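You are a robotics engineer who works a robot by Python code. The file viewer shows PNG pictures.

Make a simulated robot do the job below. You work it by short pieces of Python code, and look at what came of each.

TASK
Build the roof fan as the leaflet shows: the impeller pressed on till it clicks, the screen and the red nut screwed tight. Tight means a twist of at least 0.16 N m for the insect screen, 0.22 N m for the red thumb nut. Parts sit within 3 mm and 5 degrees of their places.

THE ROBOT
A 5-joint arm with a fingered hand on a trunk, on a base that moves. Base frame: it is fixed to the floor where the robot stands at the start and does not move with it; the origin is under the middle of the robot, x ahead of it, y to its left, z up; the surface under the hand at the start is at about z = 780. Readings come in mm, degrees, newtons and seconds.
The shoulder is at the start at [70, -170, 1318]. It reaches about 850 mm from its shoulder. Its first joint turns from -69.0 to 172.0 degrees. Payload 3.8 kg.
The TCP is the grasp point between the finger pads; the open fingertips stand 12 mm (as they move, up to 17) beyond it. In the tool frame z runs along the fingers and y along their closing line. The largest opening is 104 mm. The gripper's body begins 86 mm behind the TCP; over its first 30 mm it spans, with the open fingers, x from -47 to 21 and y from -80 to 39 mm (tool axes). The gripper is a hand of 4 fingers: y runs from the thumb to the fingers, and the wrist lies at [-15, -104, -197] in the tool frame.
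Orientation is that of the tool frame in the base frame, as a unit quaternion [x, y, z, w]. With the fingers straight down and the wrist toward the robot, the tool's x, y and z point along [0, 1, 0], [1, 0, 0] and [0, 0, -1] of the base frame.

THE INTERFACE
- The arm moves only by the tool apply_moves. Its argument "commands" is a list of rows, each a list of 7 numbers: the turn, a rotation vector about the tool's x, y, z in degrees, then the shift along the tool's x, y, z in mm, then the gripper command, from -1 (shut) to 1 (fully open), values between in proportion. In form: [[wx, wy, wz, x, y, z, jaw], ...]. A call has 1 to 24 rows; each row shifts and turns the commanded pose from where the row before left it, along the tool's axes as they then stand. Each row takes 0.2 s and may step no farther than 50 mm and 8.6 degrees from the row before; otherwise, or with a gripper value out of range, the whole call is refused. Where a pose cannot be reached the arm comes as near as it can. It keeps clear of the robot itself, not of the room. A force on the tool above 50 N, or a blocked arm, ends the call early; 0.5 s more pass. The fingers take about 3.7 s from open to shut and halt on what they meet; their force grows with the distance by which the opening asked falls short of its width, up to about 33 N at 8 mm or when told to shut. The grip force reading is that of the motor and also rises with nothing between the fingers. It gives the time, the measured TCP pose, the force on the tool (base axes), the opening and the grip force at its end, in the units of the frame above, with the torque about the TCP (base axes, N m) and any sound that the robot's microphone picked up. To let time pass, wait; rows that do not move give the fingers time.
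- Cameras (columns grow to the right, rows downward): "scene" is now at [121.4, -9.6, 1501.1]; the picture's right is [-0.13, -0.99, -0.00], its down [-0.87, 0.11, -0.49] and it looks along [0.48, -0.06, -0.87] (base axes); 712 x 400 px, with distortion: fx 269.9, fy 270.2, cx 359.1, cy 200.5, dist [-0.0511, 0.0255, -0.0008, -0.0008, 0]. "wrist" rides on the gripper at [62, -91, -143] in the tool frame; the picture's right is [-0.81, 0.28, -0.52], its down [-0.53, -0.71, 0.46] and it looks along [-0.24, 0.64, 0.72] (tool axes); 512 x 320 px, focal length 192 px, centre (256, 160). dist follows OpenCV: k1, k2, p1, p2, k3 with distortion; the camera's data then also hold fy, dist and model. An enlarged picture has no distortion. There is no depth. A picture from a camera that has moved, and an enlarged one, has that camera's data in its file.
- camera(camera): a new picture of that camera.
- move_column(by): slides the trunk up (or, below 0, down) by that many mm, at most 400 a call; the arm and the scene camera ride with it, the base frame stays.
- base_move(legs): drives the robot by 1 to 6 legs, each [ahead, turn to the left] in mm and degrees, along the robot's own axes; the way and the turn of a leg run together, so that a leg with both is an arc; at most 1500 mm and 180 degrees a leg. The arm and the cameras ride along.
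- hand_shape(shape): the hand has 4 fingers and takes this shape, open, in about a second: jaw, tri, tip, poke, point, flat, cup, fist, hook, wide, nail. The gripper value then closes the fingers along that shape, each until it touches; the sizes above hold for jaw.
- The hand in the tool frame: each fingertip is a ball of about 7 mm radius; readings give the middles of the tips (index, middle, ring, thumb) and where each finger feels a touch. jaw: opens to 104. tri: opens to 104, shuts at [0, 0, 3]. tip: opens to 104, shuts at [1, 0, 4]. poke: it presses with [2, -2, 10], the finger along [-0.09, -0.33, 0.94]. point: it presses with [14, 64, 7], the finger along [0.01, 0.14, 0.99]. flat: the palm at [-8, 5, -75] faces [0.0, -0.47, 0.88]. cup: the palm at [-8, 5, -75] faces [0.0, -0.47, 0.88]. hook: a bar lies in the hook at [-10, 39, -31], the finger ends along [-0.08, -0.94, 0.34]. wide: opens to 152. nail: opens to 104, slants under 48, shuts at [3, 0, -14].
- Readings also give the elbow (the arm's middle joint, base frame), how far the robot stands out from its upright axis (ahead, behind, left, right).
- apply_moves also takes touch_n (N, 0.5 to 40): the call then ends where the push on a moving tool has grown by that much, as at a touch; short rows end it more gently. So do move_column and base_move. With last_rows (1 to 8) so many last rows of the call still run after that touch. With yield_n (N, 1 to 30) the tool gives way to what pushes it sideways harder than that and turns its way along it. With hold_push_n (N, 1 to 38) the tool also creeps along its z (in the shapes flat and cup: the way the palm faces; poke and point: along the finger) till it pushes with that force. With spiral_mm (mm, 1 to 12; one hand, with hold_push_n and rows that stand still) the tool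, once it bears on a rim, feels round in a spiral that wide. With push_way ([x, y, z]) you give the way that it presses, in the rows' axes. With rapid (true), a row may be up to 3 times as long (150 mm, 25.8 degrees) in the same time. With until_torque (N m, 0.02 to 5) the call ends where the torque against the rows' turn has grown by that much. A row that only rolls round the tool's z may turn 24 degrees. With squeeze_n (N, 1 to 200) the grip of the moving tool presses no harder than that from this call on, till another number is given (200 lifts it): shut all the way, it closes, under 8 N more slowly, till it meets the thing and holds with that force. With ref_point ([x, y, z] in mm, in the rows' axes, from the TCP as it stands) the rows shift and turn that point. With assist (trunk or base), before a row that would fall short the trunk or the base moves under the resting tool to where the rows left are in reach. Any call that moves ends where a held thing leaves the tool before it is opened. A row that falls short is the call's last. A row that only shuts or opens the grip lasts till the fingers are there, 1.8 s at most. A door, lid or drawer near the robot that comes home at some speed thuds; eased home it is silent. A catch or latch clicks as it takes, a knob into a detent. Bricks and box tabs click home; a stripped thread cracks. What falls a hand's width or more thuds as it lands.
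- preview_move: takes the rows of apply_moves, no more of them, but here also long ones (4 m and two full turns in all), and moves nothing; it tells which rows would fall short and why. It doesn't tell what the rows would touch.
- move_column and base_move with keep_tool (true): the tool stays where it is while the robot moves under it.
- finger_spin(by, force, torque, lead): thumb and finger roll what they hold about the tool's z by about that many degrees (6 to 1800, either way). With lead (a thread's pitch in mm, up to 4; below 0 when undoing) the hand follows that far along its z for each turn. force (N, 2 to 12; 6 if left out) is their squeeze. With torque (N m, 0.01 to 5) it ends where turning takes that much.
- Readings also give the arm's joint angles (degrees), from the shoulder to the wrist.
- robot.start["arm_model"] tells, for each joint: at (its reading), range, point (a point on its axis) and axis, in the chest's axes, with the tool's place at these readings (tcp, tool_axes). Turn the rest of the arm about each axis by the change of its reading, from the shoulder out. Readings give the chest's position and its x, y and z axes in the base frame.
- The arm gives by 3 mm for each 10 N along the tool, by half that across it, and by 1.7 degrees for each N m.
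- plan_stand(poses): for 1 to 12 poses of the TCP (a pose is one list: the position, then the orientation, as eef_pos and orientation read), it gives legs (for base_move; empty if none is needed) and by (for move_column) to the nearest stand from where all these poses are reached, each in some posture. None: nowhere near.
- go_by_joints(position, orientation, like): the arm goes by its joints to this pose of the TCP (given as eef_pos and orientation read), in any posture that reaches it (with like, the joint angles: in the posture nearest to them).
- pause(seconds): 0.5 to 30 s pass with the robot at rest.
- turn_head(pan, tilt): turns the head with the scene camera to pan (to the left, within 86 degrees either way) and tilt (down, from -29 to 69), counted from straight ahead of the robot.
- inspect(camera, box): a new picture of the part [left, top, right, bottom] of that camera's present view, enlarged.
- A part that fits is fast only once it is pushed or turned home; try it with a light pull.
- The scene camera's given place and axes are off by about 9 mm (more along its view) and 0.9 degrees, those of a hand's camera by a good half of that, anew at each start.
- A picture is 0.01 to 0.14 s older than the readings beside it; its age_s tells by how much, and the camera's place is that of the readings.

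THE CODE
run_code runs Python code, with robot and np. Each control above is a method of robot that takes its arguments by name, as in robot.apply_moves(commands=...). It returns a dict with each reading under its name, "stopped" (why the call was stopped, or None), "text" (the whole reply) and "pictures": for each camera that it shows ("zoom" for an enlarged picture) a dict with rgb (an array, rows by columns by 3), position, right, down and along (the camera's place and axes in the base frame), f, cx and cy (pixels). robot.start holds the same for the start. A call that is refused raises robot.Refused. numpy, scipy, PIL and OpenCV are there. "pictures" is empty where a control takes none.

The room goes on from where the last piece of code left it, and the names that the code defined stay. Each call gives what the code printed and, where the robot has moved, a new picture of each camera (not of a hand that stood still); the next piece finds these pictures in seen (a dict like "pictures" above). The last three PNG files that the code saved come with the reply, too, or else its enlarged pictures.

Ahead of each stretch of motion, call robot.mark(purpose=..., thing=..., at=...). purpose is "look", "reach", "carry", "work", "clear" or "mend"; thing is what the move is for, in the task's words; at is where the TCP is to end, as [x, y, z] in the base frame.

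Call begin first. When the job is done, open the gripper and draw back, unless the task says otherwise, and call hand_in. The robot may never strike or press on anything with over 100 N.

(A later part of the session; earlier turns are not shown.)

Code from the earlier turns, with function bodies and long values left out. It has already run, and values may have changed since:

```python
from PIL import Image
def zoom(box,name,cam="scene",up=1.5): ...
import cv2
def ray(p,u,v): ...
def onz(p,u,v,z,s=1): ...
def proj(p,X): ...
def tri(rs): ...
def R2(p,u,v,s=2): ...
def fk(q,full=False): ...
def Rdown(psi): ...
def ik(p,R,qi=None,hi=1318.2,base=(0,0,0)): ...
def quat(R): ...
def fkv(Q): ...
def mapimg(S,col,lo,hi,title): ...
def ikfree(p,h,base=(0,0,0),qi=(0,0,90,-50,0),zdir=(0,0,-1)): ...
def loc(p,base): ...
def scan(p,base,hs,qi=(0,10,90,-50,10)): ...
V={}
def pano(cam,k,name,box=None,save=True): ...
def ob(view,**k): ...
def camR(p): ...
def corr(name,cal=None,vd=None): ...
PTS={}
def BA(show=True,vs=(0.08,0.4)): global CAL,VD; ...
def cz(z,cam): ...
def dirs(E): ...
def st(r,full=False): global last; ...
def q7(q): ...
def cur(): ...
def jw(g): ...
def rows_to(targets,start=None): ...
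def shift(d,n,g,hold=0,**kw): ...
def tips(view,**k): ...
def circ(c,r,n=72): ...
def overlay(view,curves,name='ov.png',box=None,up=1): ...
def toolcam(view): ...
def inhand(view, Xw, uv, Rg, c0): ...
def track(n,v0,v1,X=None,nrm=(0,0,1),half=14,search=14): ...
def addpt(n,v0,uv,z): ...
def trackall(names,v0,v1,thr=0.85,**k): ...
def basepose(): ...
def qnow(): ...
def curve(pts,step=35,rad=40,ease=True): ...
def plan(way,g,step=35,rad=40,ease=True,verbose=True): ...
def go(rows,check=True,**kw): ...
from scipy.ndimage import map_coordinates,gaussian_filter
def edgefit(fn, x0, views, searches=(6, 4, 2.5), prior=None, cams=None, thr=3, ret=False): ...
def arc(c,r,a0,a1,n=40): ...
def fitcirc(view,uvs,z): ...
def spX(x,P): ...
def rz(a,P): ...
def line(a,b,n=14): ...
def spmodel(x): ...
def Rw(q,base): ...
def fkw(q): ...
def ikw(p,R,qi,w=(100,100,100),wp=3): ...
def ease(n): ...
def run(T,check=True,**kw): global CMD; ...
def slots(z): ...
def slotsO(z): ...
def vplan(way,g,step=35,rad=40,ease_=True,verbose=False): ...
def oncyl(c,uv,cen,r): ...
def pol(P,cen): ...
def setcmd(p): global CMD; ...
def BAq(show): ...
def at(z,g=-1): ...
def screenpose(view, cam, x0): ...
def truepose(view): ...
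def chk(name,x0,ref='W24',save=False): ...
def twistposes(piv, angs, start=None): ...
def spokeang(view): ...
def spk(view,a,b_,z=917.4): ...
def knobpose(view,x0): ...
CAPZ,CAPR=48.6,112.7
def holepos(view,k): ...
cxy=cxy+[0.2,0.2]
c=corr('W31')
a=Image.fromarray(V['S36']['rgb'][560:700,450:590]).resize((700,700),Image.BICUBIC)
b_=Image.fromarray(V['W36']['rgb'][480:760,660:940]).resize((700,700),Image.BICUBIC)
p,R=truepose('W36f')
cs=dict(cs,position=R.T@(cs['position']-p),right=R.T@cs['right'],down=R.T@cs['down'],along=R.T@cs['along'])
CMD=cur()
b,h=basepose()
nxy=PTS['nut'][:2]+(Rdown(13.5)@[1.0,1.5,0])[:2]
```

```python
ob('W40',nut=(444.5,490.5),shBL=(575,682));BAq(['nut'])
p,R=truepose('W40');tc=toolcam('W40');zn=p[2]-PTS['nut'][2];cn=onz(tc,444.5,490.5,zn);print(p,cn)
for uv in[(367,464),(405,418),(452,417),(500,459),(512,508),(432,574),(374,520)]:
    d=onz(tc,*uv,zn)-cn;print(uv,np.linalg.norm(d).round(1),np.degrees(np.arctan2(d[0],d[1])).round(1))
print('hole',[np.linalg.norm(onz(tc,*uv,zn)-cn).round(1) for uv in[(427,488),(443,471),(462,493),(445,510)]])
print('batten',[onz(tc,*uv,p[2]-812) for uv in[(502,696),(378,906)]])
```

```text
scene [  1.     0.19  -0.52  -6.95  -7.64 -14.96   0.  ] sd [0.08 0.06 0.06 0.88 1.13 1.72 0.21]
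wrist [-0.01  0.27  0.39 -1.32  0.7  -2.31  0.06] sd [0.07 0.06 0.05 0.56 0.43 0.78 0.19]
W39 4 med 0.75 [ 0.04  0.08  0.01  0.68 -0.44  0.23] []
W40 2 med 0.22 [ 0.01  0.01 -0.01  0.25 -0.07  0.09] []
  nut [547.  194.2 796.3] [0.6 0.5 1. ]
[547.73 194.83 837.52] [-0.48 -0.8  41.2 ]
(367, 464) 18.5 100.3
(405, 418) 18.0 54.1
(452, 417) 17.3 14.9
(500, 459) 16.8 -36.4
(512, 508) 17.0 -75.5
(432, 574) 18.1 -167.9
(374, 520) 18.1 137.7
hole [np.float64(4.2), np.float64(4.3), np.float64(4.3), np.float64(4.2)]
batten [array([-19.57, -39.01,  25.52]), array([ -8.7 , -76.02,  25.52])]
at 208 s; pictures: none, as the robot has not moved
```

```python
zg=CMD[0][2]-41.2-2.4
r=run(vplan([[*nxy,zg]],jw(46),step=5,ease_=False),touch_n=3)
assert not r['stopped']
run([(*CMD,-1)]*3,squeeze_n=6)
pano('wrist',6,'W41',[205,150,295,240]);
robot.mark(purpose='carry',thing='red thumb nut',at=[368,1,985])
run(vplan([[*nxy,835]],-1,step=9))
pano('wrist',6,'W42',[205,150,295,240]);
```

```text
t 210.2 p [548.9, 195.4, 794.4] psi 12.8 tilt [0. 0.] F [0.7, 0.1, 0.4] M [-0.03, 0.02, -0.01] gap 45.2 gf 0.0 h [-63.8, 179.1, 1380.7] q [ 14.8   7.3  66.6 -45.2  11.8] stop None
     fingertips: [[-0.8, 30.6, 3.8], [-8.9, -4.2, -47.0], [-25.2, -7.3, -55.2], [0.2, -31.3, 2.7]]
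     joints allow a turn about the tool's z of: [0.0, 0.0]
   off cmd [ 0.7 -0.1  2. ] [ 0.   0.  -0.1]
t 212.1 p [548.7, 195.1, 794.0] psi 12.8 tilt [0. 0.] F [1.3, -0.2, 0.2] M [0.02, -0.01, 0.0] gap 31.0 gf 6.4 h [-63.8, 179.1, 1380.7] q [ 14.7   7.3  66.6 -45.1  11.9] stop None
     mean force: [0.14, -0.08, 0.17]
     fingertips: [[-0.2, 19.8, 4.1], [-9.3, -3.0, -55.7], [-24.9, -5.9, -63.9], [-0.2, -23.6, 3.3]]
     touch: [[-0.9, 16.9, 4.5], -, -, [-0.2, -18.0, 2.6]]
     joints allow a turn about the tool's z of: [0.0, 0.0]
   off cmd [ 0.5 -0.4  1.6] [ 0.   0.  -0.1]
t 213.8 p [547.9, 194.2, 835.8] psi 12.2 tilt [ 0.  -0.2] F [-0.2, -0.3, -0.4] M [0.01, 0.01, 0.02] gap 31.0 gf 6.2 h [-63.8, 179.2, 1380.7] q [ 13.2   7.9  77.2 -54.2  12.7] stop None
     fingertips: [[-0.2, 19.8, 4.1], [-8.8, -3.3, -58.0], [-25.1, -5.6, -64.5], [-0.2, -23.6, 3.3]]
     touch: [[-0.4, 16.7, 3.4], -, -, [0.4, -17.4, 2.7]]
     joints allow a turn about the tool's z of: [0.0, 0.0]
   off cmd [-0.3 -1.3  0.8] [-0.2 -0.   0.1]
at 214 s; pictures: scene, wrist, W41.png, W42.png
```

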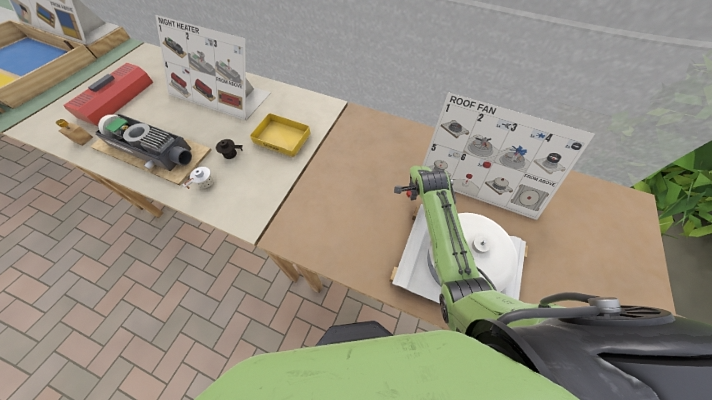

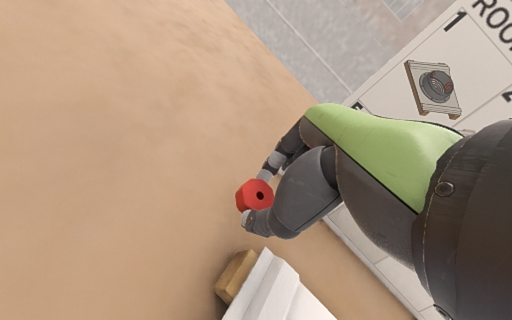

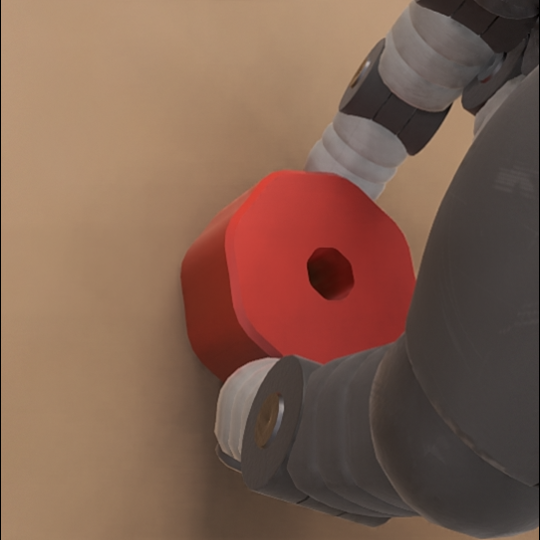

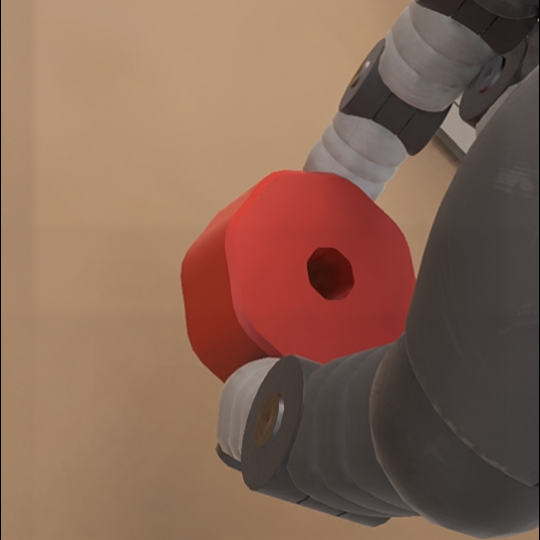

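```python
cn=onz(toolcam('W42'),330.5,273.5,-2.3);print(cn)
b,h=basepose();STUD=PTS['stud2'][:2];tg=STUD-(Rdown(-3)@[cn[0],cn[1],0])[:2]
df=tg-b[:2];thf=np.degrees(np.arctan2(df[1],df[0])+np.arcsin(158/np.linalg.norm(df)));dth=thf-b[2];mid=rz(-dth,np.r_[df,0])[:2]+b[:2];print(thf,mid)
run(vplan([[*(0.85*nxy+0.15*mid),930],[*mid,998]],-1,step=24,rad=70))
st(robot.base_move(legs=[[0,float(dth)]]));CMD=cur();b,h=basepose()
pano('wrist',5,'W43',[100,80,330,320]);pano('scene',6,'S43',[350,160,450,260]);
```

```text
[-0.53 -1.48 -2.3 ]
-2.5439549793257843 [403.11 216.02]
t 216.7 p [404.0, 215.9, 999.0] psi 23.3 tilt [-0.2 -0. ] F [-0.2, -0.5, -0.5] M [0.03, 0.02, 0.0] gap 31.0 gf 5.6 h [-63.9, 179.0, 1380.7] q [ -0.3   0.7 129.  -91.9   1.2] stop None
     fingertips: [[-0.2, 19.8, 4.1], [-8.8, -3.3, -58.0], [-25.1, -5.6, -64.5], [-0.2, -23.6, 3.3]]
     touch: [[0.0, 16.7, 4.0], -, -, [0.2, -17.8, 2.7]]
     joints allow a turn about the tool's z of: [0.0, 0.0]
   off cmd [ 0.9 -0.1  1. ] [-0.   0.2 -0.1]
t 218.6 p [370.2, -1.5, 999.3] psi -3.7 tilt [-0.2  0. ] F [-0.4, 0.5, -0.8] M [-0.01, -0.01, 0.0] gap 31.0 gf 6.5 h [-63.7, 179.4, 1380.7] q [ -0.2   0.7 129.1 -92.    1.2] stop None
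     fingertips: [[-0.2, 19.8, 4.1], [-8.8, -3.3, -58.0], [-25.1, -5.6, -64.5], [-0.2, -23.6, 3.3]]
     touch: [[-0.2, 15.3, 3.6], -, -, [-0.4, -17.7, 2.3]]
at 219 s; pictures: scene, wrist, W43.png, S43.png
```

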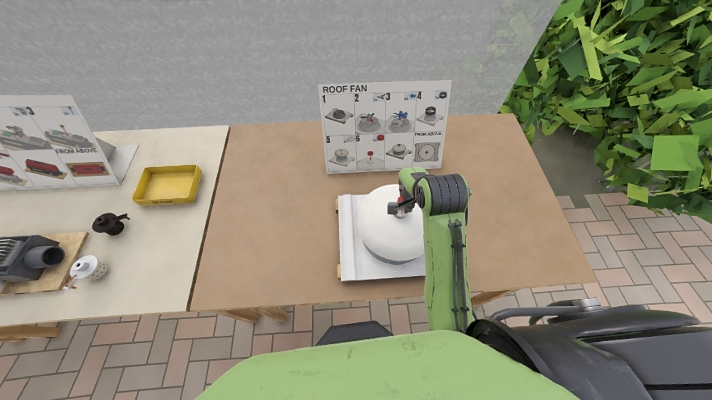

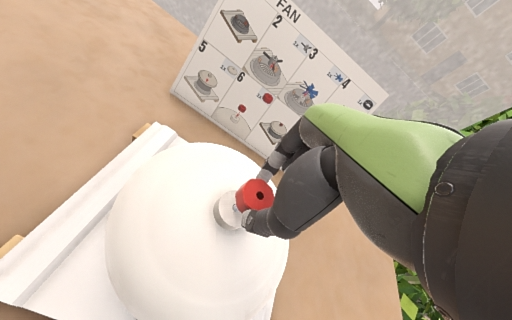

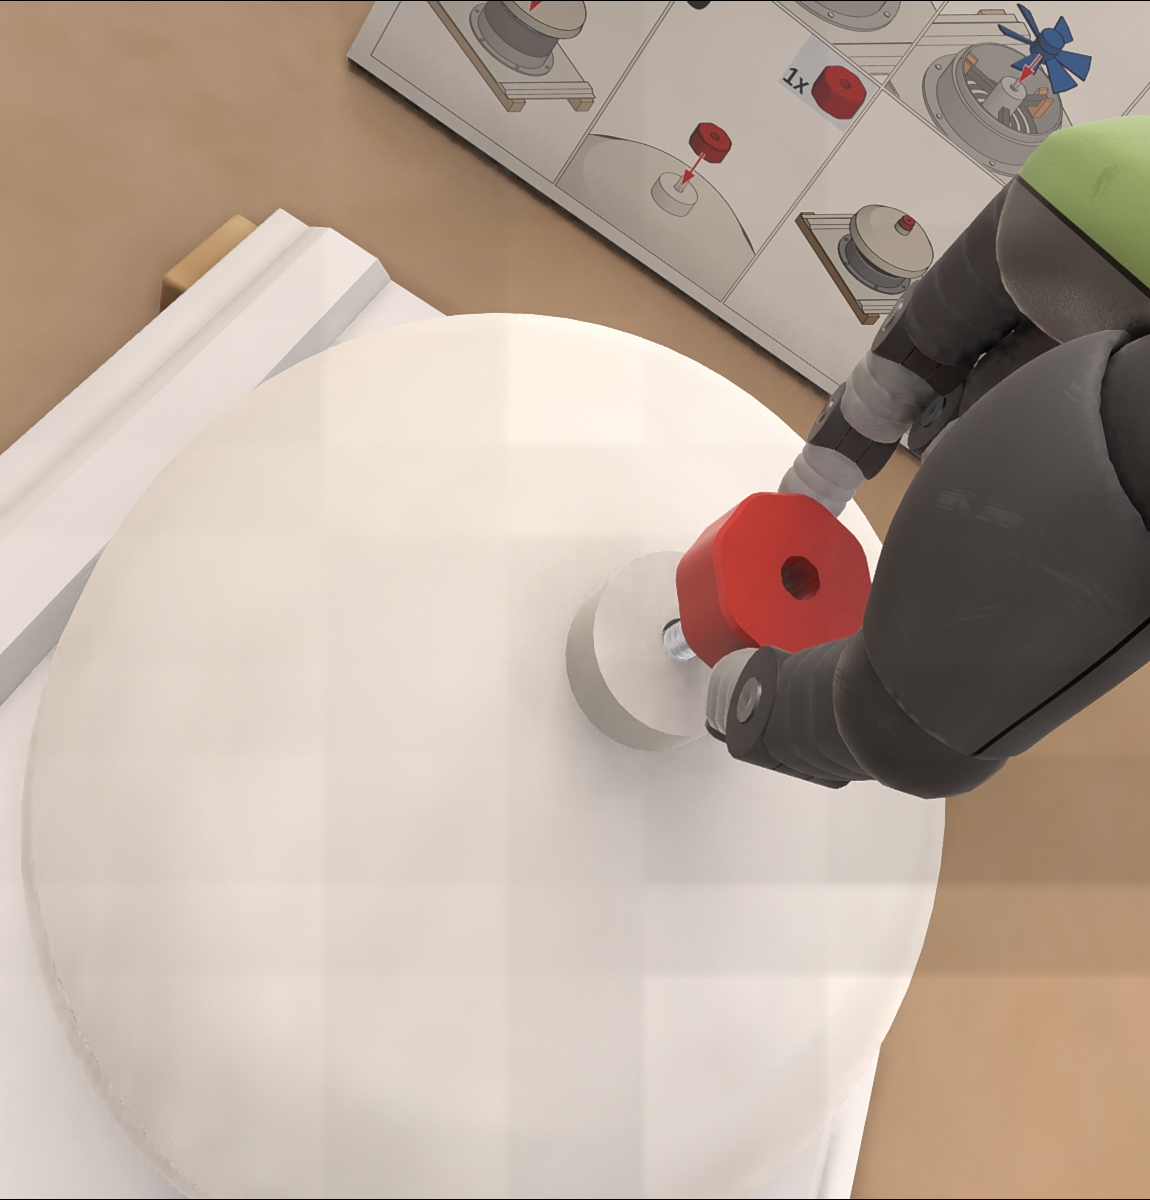

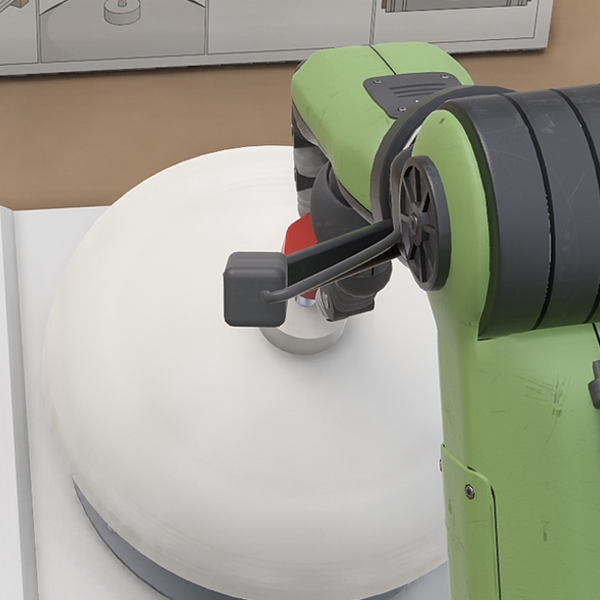

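```python
trackall(['shBL','leafBL'],'W39','W43');BAq(['stud2'])
def knobw(view,x0):
    return edgefit(lambda x,v:[arc([x[0],x[1],957.6],20,60,185,30),arc([x[0],x[1],941.6],20,110,190,20),arc([x[0],x[1],957.6-CAPZ],CAPR,20,130,40)],x0,[view],thr=2)
ka=knobw('W39',[367.5,1.3]);kb=knobw('W43',ka)
sw=onz(corr('W39'),714,632,972.6)[:2]+kb-ka
p,R=truepose('W43');cn=onz(toolcam('W43'),800.5,577.5,-2.3);nw=p+R@(cn+[0,0,16]);print(sw,cn,nw)
nxy=CMD[0][:2]+sw-nw[:2];zt=CMD[0][2]-(nw[2]-972.6);print(nxy,zt)
r=run(vplan([[*nxy,zt+5],[*nxy,zt-12]],-1,step=1.6,rad=2,ease_=False),touch_n=2.5)
pano('wrist',6,'W44',[200,150,300,245]);pano('scene',6,'S44',[370,170,440,240]);
```

```text
W39 -> W43 2 ['shBL', 'leafBL']
scene [  1.     0.19  -0.52  -6.94  -7.64 -15.01   0.01] sd [0.08 0.06 0.06 0.88 1.13 1.72 0.21]
wrist [-0.01  0.26  0.4  -1.29  0.7  -2.35  0.08] sd [0.07 0.06 0.05 0.56 0.43 0.78 0.19]
W43 2 med 0.75 [ 0.03  0.02  0.04  0.03 -0.17 -0.13] []
  stud2 [368.1   1.3 971.9] [0.6 0.4 1.1]
edgefit [367.91   1.89] n 83 med 0.7
edgefit [367.69   1.8 ] n 82 med 0.77
[367.49   1.55] [-0.51 -1.41 -2.3 ] [368.56  -1.06 984.86]
[369.12   1.11] 987.0420835999329
t 222.0 p [368.2, 1.2, 975.4] psi -3.7 tilt [-0.2  0.2] F [0.7, -0.2, 1.3] M [0.01, 0.05, -0.03] gap 31.3 gf 6.0 h [-64.0, 179.1, 1380.8] q [ -2.6   0.4 126.3 -86.9   1.1] stop None
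     fingertips: [[0.0, 20.6, 3.8], [-8.8, -3.3, -58.0], [-25.1, -5.6, -64.5], [-0.2, -23.6, 3.3]]
     touch: [[0.0, 15.7, 4.3], -, -, [0.0, -18.1, 3.4]]
     joints allow a turn about the tool's z of: [0.0, 0.0]
   off cmd [-0.9  0.1  0.4] [ 0.2  0.2 -0.2]
at 222 s; pictures: scene, wrist, W44.png, S44.png
```

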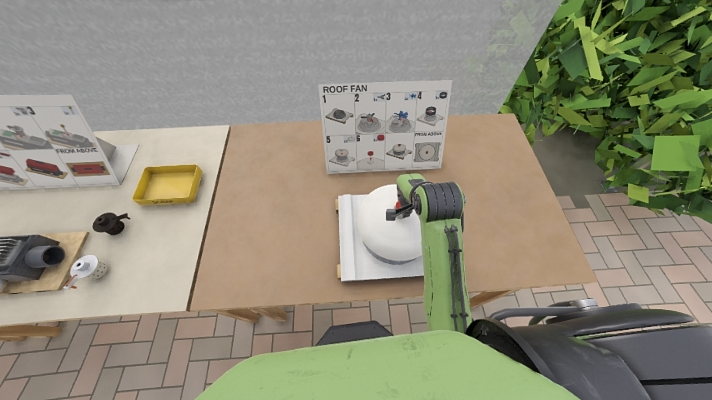

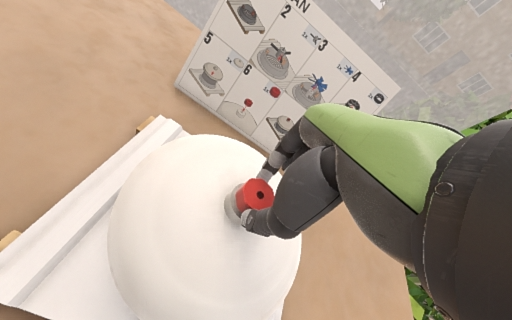

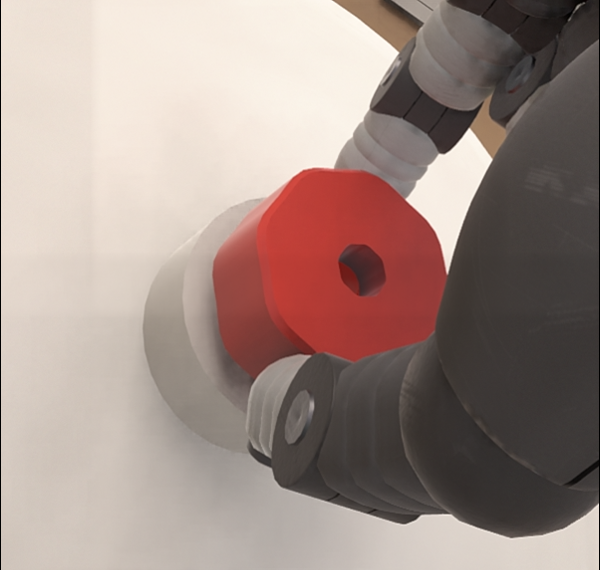

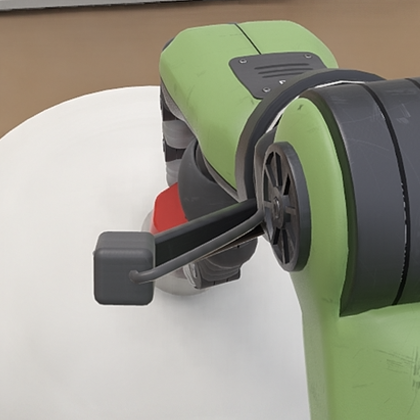

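```python
robot.mark(purpose='work',thing='red thumb nut',at=[*nxy,971.5])
st(robot.finger_spin(by=300,force=8,torque=0.28,lead=2.5));CMD=cur()
pano('wrist',6,'W45',[200,150,300,245]);pano('scene',6,'S45',[370,170,440,240]);
```

```text
t 240.6 p [369.7, 2.1, 972.6] psi -3.7 tilt [-0.2  0.2] F [0.2, -0.5, -0.6] M [0.0, -0.01, 0.02] gap 37.2 gf 0.0 h [-64.0, 179.1, 1380.7] q [ -2.8   0.4 125.8 -86.2   1.1] stop None
     fingertips: [[6.8, 25.6, 4.2], [-9.1, -3.0, -50.8], [-25.1, -5.7, -59.0], [-6.1, -26.5, 2.7]]
     fingers rolled: 299.0
     strokes: 9
at 241 s; pictures: scene, wrist, W45.png, S45.png
```

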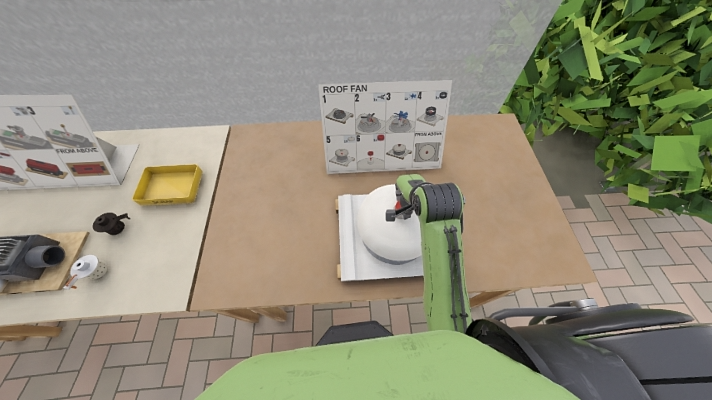

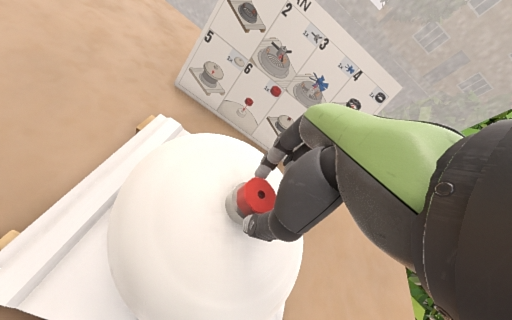

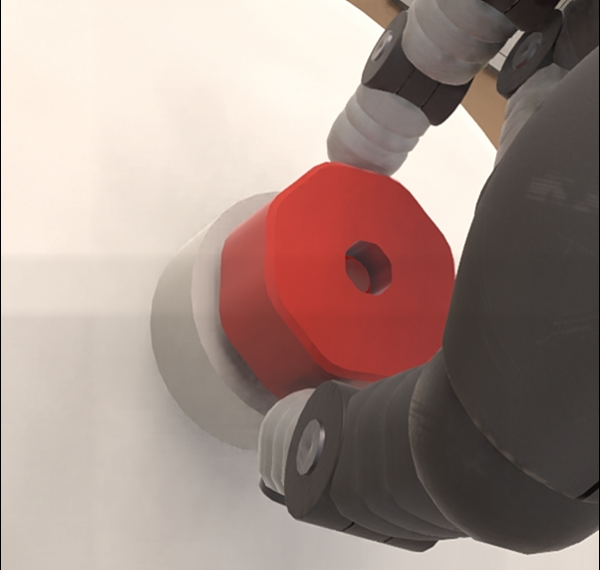

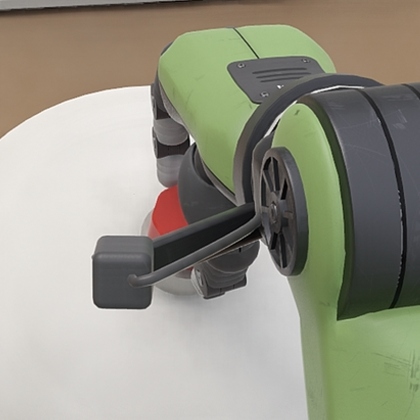

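```python
def nuth(view,uv,z0):
    tc=toolcam(view)
    k=edgefit(lambda x,v:[arc(x,20,-65,15,24),arc(x+[0,0,16],20,-75,10,24)],np.array([0,-1.4,z0]),[view],searches=(10,5,2.5),cams={view:tc},prior=[5,5,0.5],thr=1.5)
    hh=edgefit(lambda x,v:[arc([x[0],x[1],-2.3],4.25,0,350,36)],onz(tc,*uv,-2.3)[:2],[view],cams={view:tc},searches=(4,3))
    o=tc['position'];d=np.r_[hh,-2.3]-o;X,e=tri([(o,d/np.linalg.norm(d)),(k+[-0.25,-0.2,0],np.array([0,0,1.]))]);print(view,'nut top over knob',round(k[2]-X[2],2),e,'nut in tool',X)
nuth('W44',(362,269),17.4);nuth('W45',(369,267),15.2)
Image.fromarray(np.hstack([cv2.resize(V[v]['rgb'][220:320,315:415],None,fx=6,fy=6,interpolation=cv2.INTER_CUBIC) for v in('W44','W45')])).save('h.png')
```

```text
edgefit [ 0.12 -1.31 17.75] n 49 med 0.25
edgefit [-0.67 -0.77] n 36 med 0.27
W44 nut top over knob 21.19 [0.01, 0.01] nut in tool [-0.14 -1.52 -3.44]
edgefit [-0.14 -1.22 15.23] n 50 med 0.24
edgefit [-1.52  0.25] n 36 med 0.56
W45 nut top over knob 20.02 [0.01, 0.01] nut in tool [-0.38 -1.41 -4.79]
at 241 s; pictures: h.png
```

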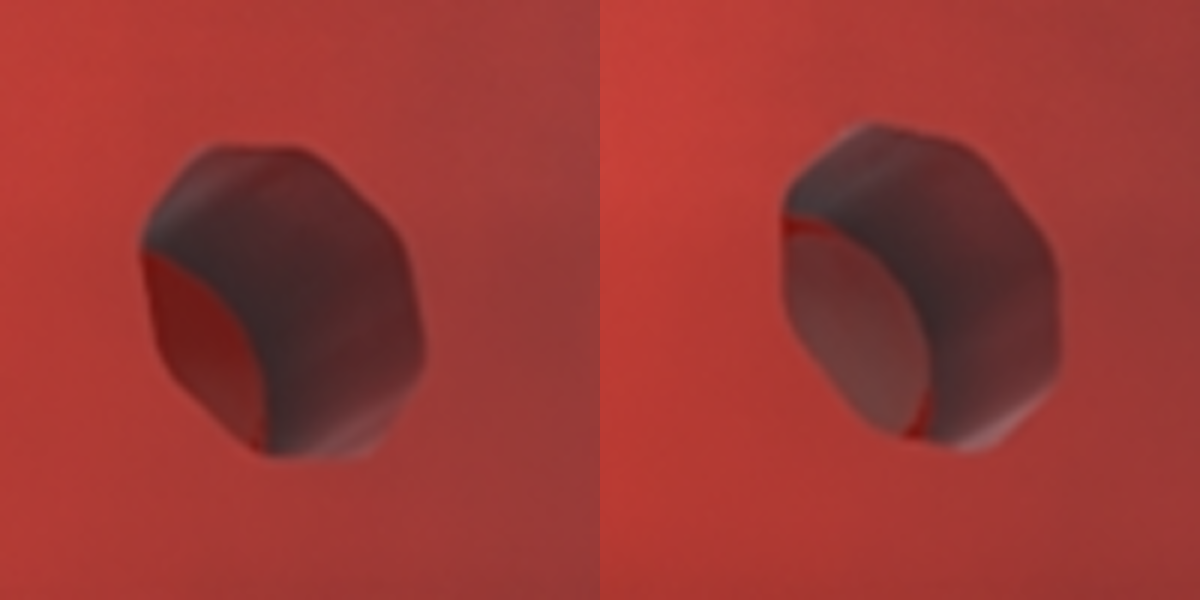

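```python
st(robot.finger_spin(by=1000,force=10,torque=0.28,lead=1.2));CMD=cur()
pano('wrist',6,'W46',[200,150,300,245]);pano('scene',6,'S46',[370,170,440,240]);
```

```text
t 287.6 p [370.4, -0.2, 971.8] psi -3.6 tilt [-0.1  0.1] F [-0.6, 0.8, 0.5] M [0.0, -0.02, -0.05] gap 33.1 gf 9.8 h [-64.1, 179.1, 1380.7] q [ -3.    0.5 125.7 -85.8   1.2] stop the wrist has no room to roll
     mean force: [-0.82, 0.05, 0.0]
     fingertips: [[0.9, 21.1, 3.3], [-7.5, -4.0, -57.6], [-24.6, -4.6, -65.3], [1.2, -24.7, 3.6]]
     touch: [[1.7, 16.7, 3.6], -, -, [-1.1, -18.2, 2.9]]
     fingers rolled: 803.0
     strokes: 20
     stopped: the wrist has no room to roll
at 288 s; pictures: scene, wrist, W46.png, S46.png
```

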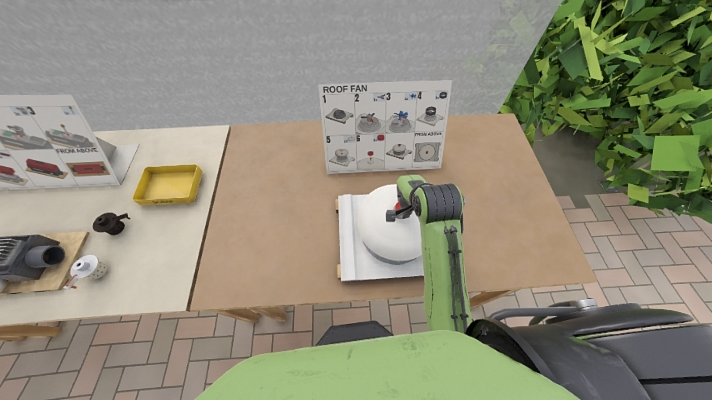

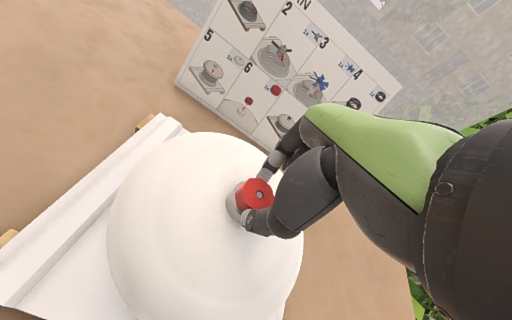

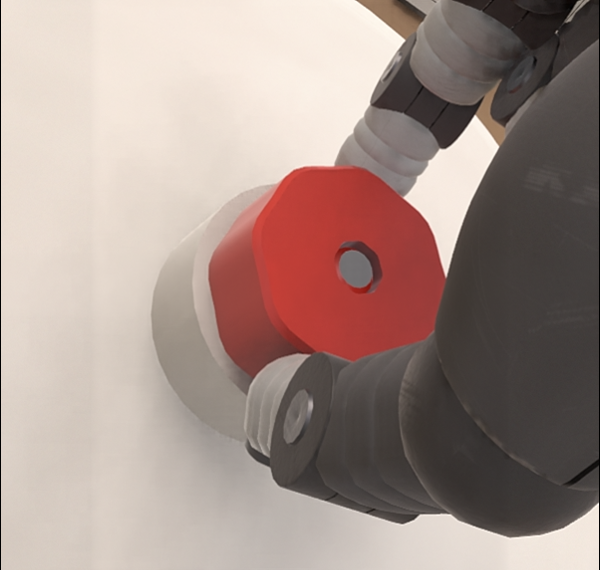

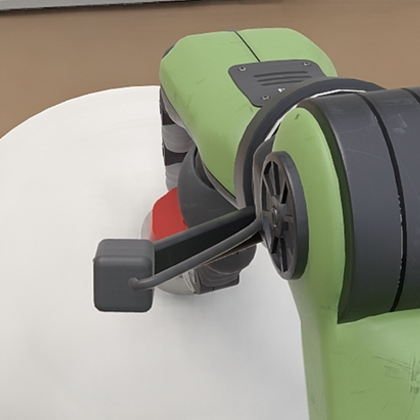

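```python
nuth('W46',(358,267),13.3)
piv=CMD[0]+CMD[1]@[0.6,-6,3.5];ST0=CMD
run([(*CMD,-1)]*2,squeeze_n=18)
r=run(twistposes(piv,np.arange(1,25)*1.0),until_torque=0.23)
st(robot.pause(seconds=1.0))
pano('wrist',6,'W47',[200,150,300,245]);
```

```text
edgefit [ 0.73 -0.93 13.36] n 50 med 0.24
edgefit [ 0.1  -0.67] n 26 med 0.36
W46 nut top over knob 16.39 [0.03, 0.03] nut in tool [ 0.45 -1.14 -3.03]
t 288.4 p [369.1, 0.5, 970.2] psi -3.6 tilt [-0.1  0.1] F [-1.4, -1.2, -0.2] M [-0.01, 0.03, -0.12] gap 30.7 gf 18.4 h [-64.1, 179.4, 1380.3] q [ -3.    0.6 125.7 -85.8   1.3] stop None
     mean force: [-0.77, 0.0, -0.03]
     fingertips: [[2.7, 21.2, 4.5], [-8.9, -2.2, -58.1], [-25.2, -4.5, -66.3], [1.0, -22.8, 2.8]]
     touch: [[2.8, 17.4, 4.6], -, -, [-0.1, -17.9, 2.7]]
     joints allow a turn about the tool's z of: [0.0, 0.0]
   off cmd [-1.3  0.7 -1.6] [0. 0. 0.]
last: turn 24.0 lean 16.5 q [ -7.   4. 127. -80.  33.]
t 293.6 p [369.0, 2.1, 970.8] psi -16.7 tilt [2.8 8.6] F [-0.5, -2.7, 0.9] M [0.02, 0.0, 0.22] gap 28.7 gf 18.1 h [-63.9, 179.3, 1380.3] q [ -4.9   1.8 126.5 -83.6  17.7] stop stopped in row 15: the torque grew by the amount asked; the commanded pose is now the measured one
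     fingertips: [[1.0, 20.4, 4.3], [-8.9, -2.2, -58.1], [-25.2, -4.5, -66.3], [-0.8, -22.1, 2.7]]
     touch: [[0.8, 17.4, 4.0], -, -, [-0.9, -17.1, 3.0]]
     joints allow a turn about the tool's z of: [0.0, 0.0]
     stopped in row 15: the torque grew by the amount asked; the commanded pose is now the measured one
   off cmd [0. 0. 0.] [0. 0. 0.]
t 294.6 p [369.1, 2.1, 970.8] psi -16.7 tilt [2.8 8.6] F [-0.4, -2.8, 0.0] M [-0.03, 0.03, 0.24] gap 28.8 gf 17.7 h [-63.8, 179.2, 1380.2] q [ -4.9   1.8 126.5 -83.6  17.7] stop None
     mean force: [-0.38, -2.9, 0.25]
     fingertips: [[1.0, 20.4, 4.3], [-8.9, -2.2, -58.1], [-25.2, -4.5, -66.3], [1.1, -21.4, 2.9]]
     touch: [[0.7, 16.7, 4.2], -, -, [1.7, -16.6, 2.9]]
at 295 s; pictures: scene, wrist, W47.png
```

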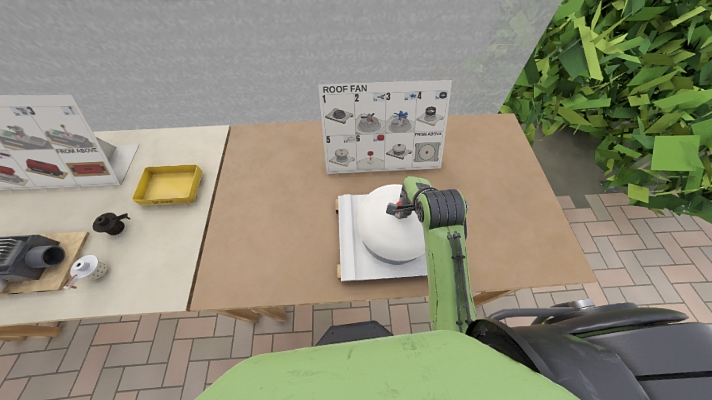

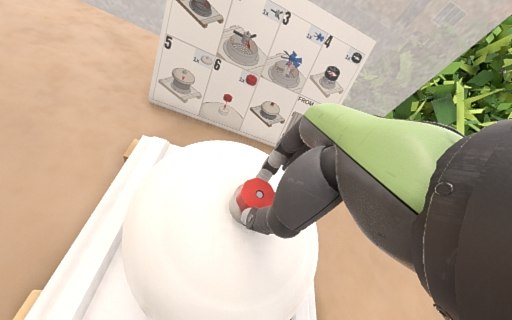

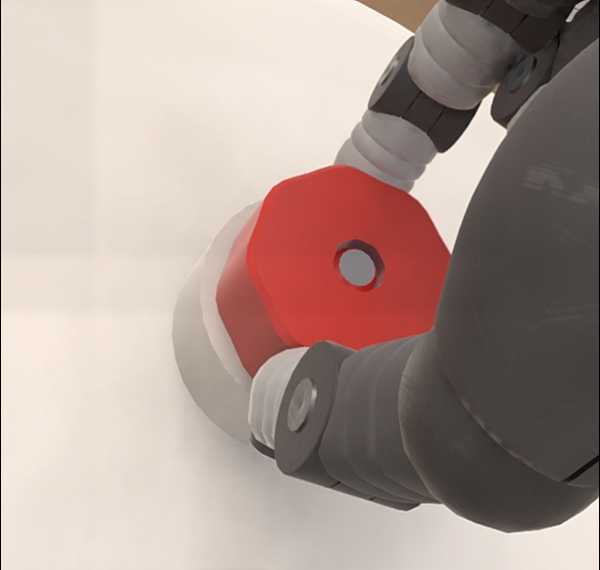

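```python
def nutang(view,huv,a0=None):
    c=corr(view);cen=onz(c,*huv,973.7);G=gaussian_filter(c['rgb'].astype(float),(0.8,0.8,0));best=[]
    A=np.arange(0,45,0.25)
    for a in A:
        s_=0
        for k in range(8):
            an=(a+45*k+180)%360-180
            if -110<an<40:
                s_+=max(np.abs(map_coordinates(G[...,1],(proj(c,rz(an,line([r_-0.3,-4.5,0],[r_-0.3,4.5,0],12))+cen)).T[::-1]-0.5,order=1)-map_coordinates(G[...,1],(proj(c,rz(an,line([r_+0.3,-4.5,0],[r_+0.3,4.5,0],12))+cen)).T[::-1]-0.5,order=1)).sum() for r_ in np.arange(15.2,17.6,0.15))
        best.append(s_)
    return A[np.argmax(best)]
print(nutang('W46',(358,267)),nutang('W47',(359,265)))
CMD=cur();piv=CMD[0]+CMD[1]@[0.6,-12,3.5]
r=run(twistposes(piv,np.arange(1,9)*0.8),until_torque=0.16)
st(robot.pause(seconds=1.0))
pano('wrist',6,'W48',[200,150,300,245]);
```

```text
30.5 30.0
last: turn 6.4 lean 4.5 q [ -7.   3. 127. -81.  26.]
t 296.5 p [368.7, 2.1, 970.5] psi -22.8 tilt [ 5.3 12.4] F [1.2, -0.5, 1.5] M [-0.04, 0.0, 0.34] gap 28.8 gf 17.9 h [-64.0, 179.8, 1380.3] q [ -6.6   2.6 127.  -81.1  25.8] stop None
     fingertips: [[1.0, 20.4, 4.3], [-8.9, -2.2, -58.1], [-25.2, -4.5, -66.3], [1.1, -21.4, 2.9]]
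     touch: [[1.1, 16.2, 4.3], -, -, [0.7, -17.0, 3.0]]
     joints allow a turn about the tool's z of: [0.0, 0.0]
   off cmd [ 0.3  1.5 -0.2] [0.  0.1 0.4]
t 297.5 p [368.8, 2.2, 970.4] psi -22.9 tilt [ 5.4 12.5] F [1.1, -0.2, 2.0] M [-0.01, -0.01, 0.29] gap 28.8 gf 18.1 h [-63.9, 179.8, 1380.3] q [ -6.6   2.6 127.  -81.1  25.8] stop None
     mean force: [1.04, -0.82, 2.63]
     fingertips: [[1.0, 20.4, 4.3], [-8.9, -2.2, -58.1], [-25.2, -4.5, -66.3], [-0.4, -22.2, 3.1]]
     touch: [[0.7, 17.0, 4.3], -, -, [1.4, -17.4, 3.3]]
at 298 s; pictures: scene, wrist, W48.png
```

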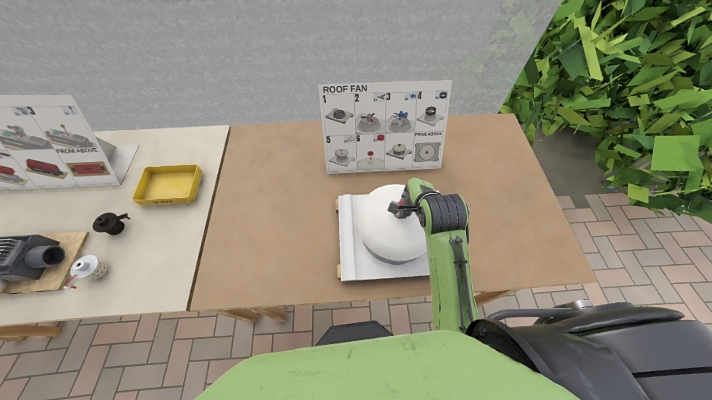

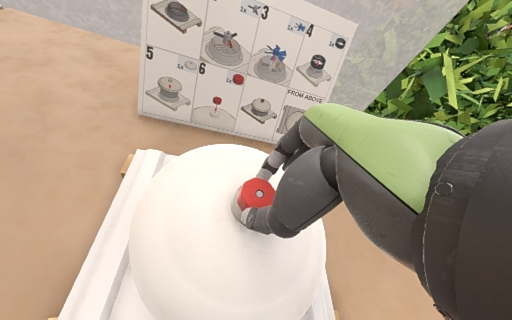

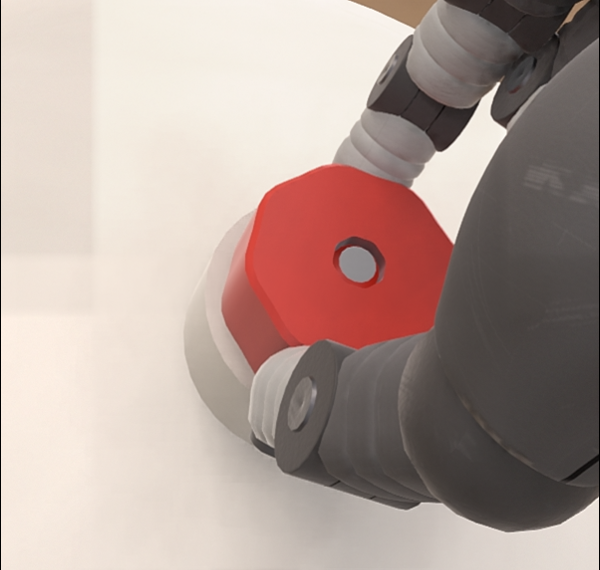

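```python
print(nutang('W48',(359,262)))
def topview(view,huv):
    c=corr(view);cen=onz(c,*huv,973.7);g=np.linspace(24,-24,480);X,Y=np.meshgrid(g,g,indexing='ij')
    u=proj(c,np.c_[X.ravel(),Y.ravel(),0*X.ravel()]+cen).reshape(480,480,2).astype(np.float32)-0.5
    return cv2.remap(c['rgb'],u[...,0],u[...,1],cv2.INTER_CUBIC)
Image.fromarray(np.hstack([topview('W46',(358,267)),topview('W47',(359,265)),topview('W48',(359,262))])).save('n.png')
```

```text
28.75
at 298 s; pictures: n.png
```

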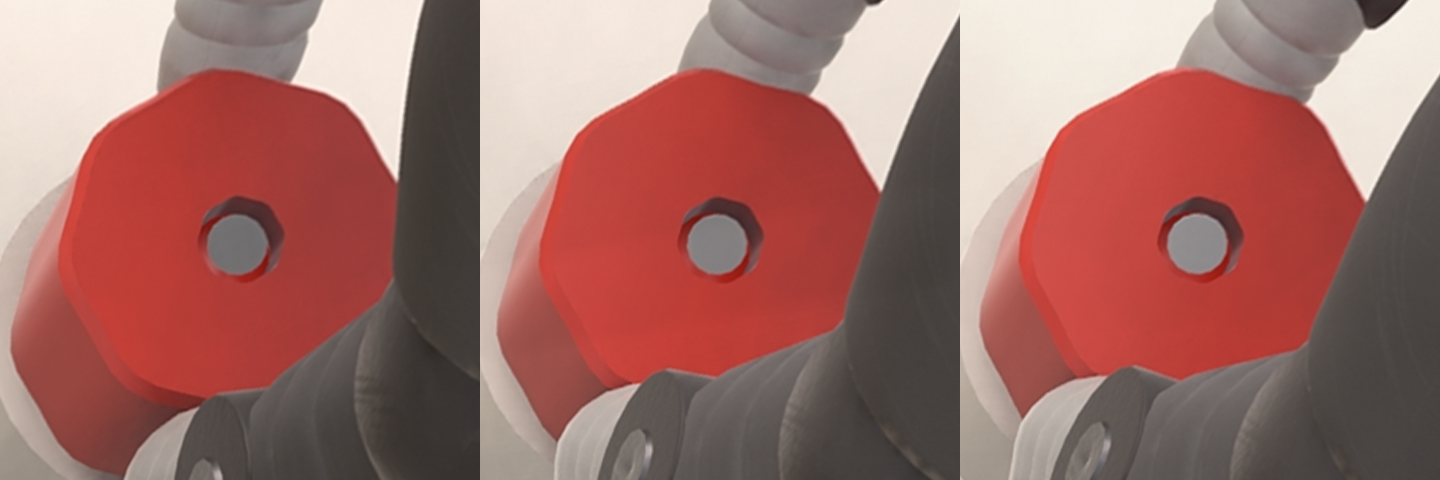

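```python
ms=[]
for i in range(3): ms.append(st(robot.pause(seconds=0.7))['moment'][2])
pano('wrist',6,'W49',[200,150,300,245]);print(ms,nutang('W49',(359,262)))
```

```text
t 298.2 p [368.7, 2.2, 970.4] psi -22.9 tilt [ 5.4 12.5] F [0.8, -0.5, 2.8] M [-0.06, -0.07, 0.31] gap 29.0 gf 17.7 h [-63.9, 179.8, 1380.3] q [ -6.6   2.6 127.  -81.1  25.8] stop None
     mean force: [0.99, -1.16, 2.63]
     fingertips: [[1.0, 20.4, 4.3], [-8.9, -2.2, -58.1], [-25.2, -4.5, -66.3], [0.7, -21.8, 3.9]]
     touch: [[1.1, 16.9, 3.5], -, -, [0.9, -17.3, 2.9]]
t 298.9 p [367.9, 1.1, 970.3] psi -22.6 tilt [ 5.5 12.3] F [-0.2, -0.8, 2.9] M [-0.06, -0.03, 0.29] gap 29.3 gf 18.1 h [-63.9, 179.8, 1380.3] q [ -6.7   2.6 127.  -81.   25.8] stop None
     mean force: [0.59, -1.35, 2.26]
     fingertips: [[1.0, 20.4, 4.3], [-8.9, -2.2, -58.1], [-25.2, -4.5, -66.3], [0.6, -22.3, 1.8]]
     touch: [[0.9, 16.5, 4.2], -, -, [1.3, -17.6, 2.7]]
t 299.6 p [367.9, 1.1, 970.3] psi -22.6 tilt [ 5.5 12.3] F [0.4, -2.0, 1.4] M [-0.02, -0.09, 0.35] gap 29.3 gf 18.5 h [-63.9, 179.8, 1380.3] q [ -6.7   2.6 127.  -81.   25.8] stop None
     mean force: [0.39, -1.02, 2.42]
     fingertips: [[1.0, 20.4, 4.3], [-8.9, -2.2, -58.1], [-25.2, -4.5, -66.3], [0.6, -22.3, 1.8]]
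     touch: [[1.6, 17.8, 4.1], -, -, [1.3, -16.9, 2.7]]
[0.31, 0.29, 0.35] 27.5
at 300 s; pictures: scene, wrist, W49.png
```

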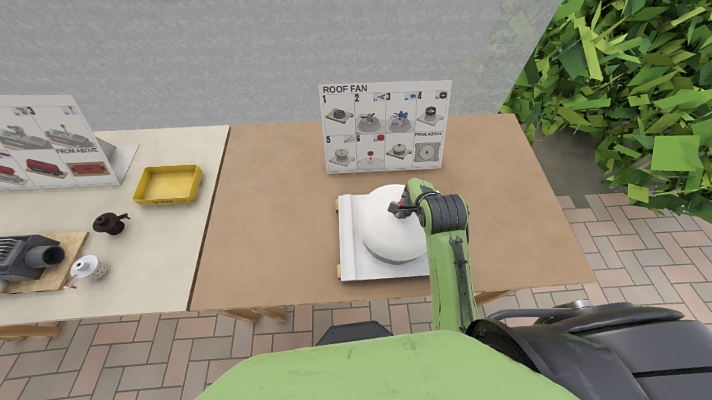

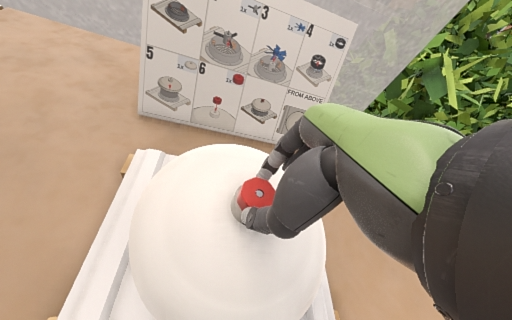

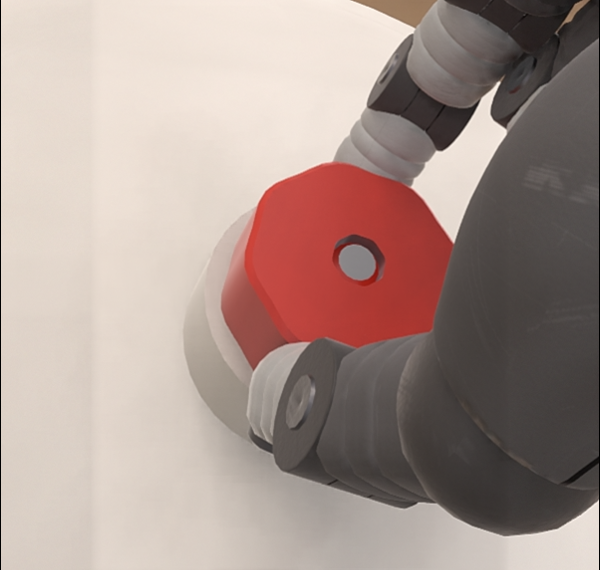

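```python
b,h=basepose();pE=np.array([368,0,1035.]);pF=[360,-150,1040]
robot.mark(purpose='clear',thing='red thumb nut',at=pF)
qa=ikw(*CMD,qnow())[0];qF,psF,e,el=ikfree(pF,h,b,qnow());print(qF,psF,e);assert e<0.5
P=curve([CMD[0],pE,pF],step=20,rad=30);T=[(*CMD,jw(58))];q=qa;z0=CMD[1][:,2]
for i,p in enumerate(P):
    t=min(1,(i+1)/5);zd=(1-t)*z0+t*np.array([0,0,-1.]);q,_,e,_=ikfree(p,h,b,q,zd/np.linalg.norm(zd));assert e<0.5
    T.append((*fkw(q),jw(58+46*(i+1)/len(P))))
run(T)
pano('scene',6,'S50',[315,160,460,295]);pano('wrist',4,'W50',[0,20,260,300]);
```

```text
[   4.73   26.02  128.89 -106.79   46.64] -45.1777578632727 2.925276828863033e-13
t 303.9 p [358.6, -151.9, 1040.2] psi -45.6 tilt [-0.1  0.2] F [0.0, -0.2, -0.7] M [-0.01, 0.0, -0.03] gap 95.8 gf 0.0 h [-63.7, 179.8, 1380.3] q [   4.7   26.   128.9 -107.    46.9] stop None
     fingertips: [[0.3, 56.5, 2.9], [-8.3, -2.8, -47.1], [-25.0, -7.4, -56.8], [0.1, -60.4, 1.2]]
     joints allow a turn about the tool's z of: [0.0, 0.0]
   off cmd [-1.4 -1.9  0.2] [ 0.2  0.1 -0.4]
at 316 s; pictures: scene, wrist, S50.png, W50.png
```

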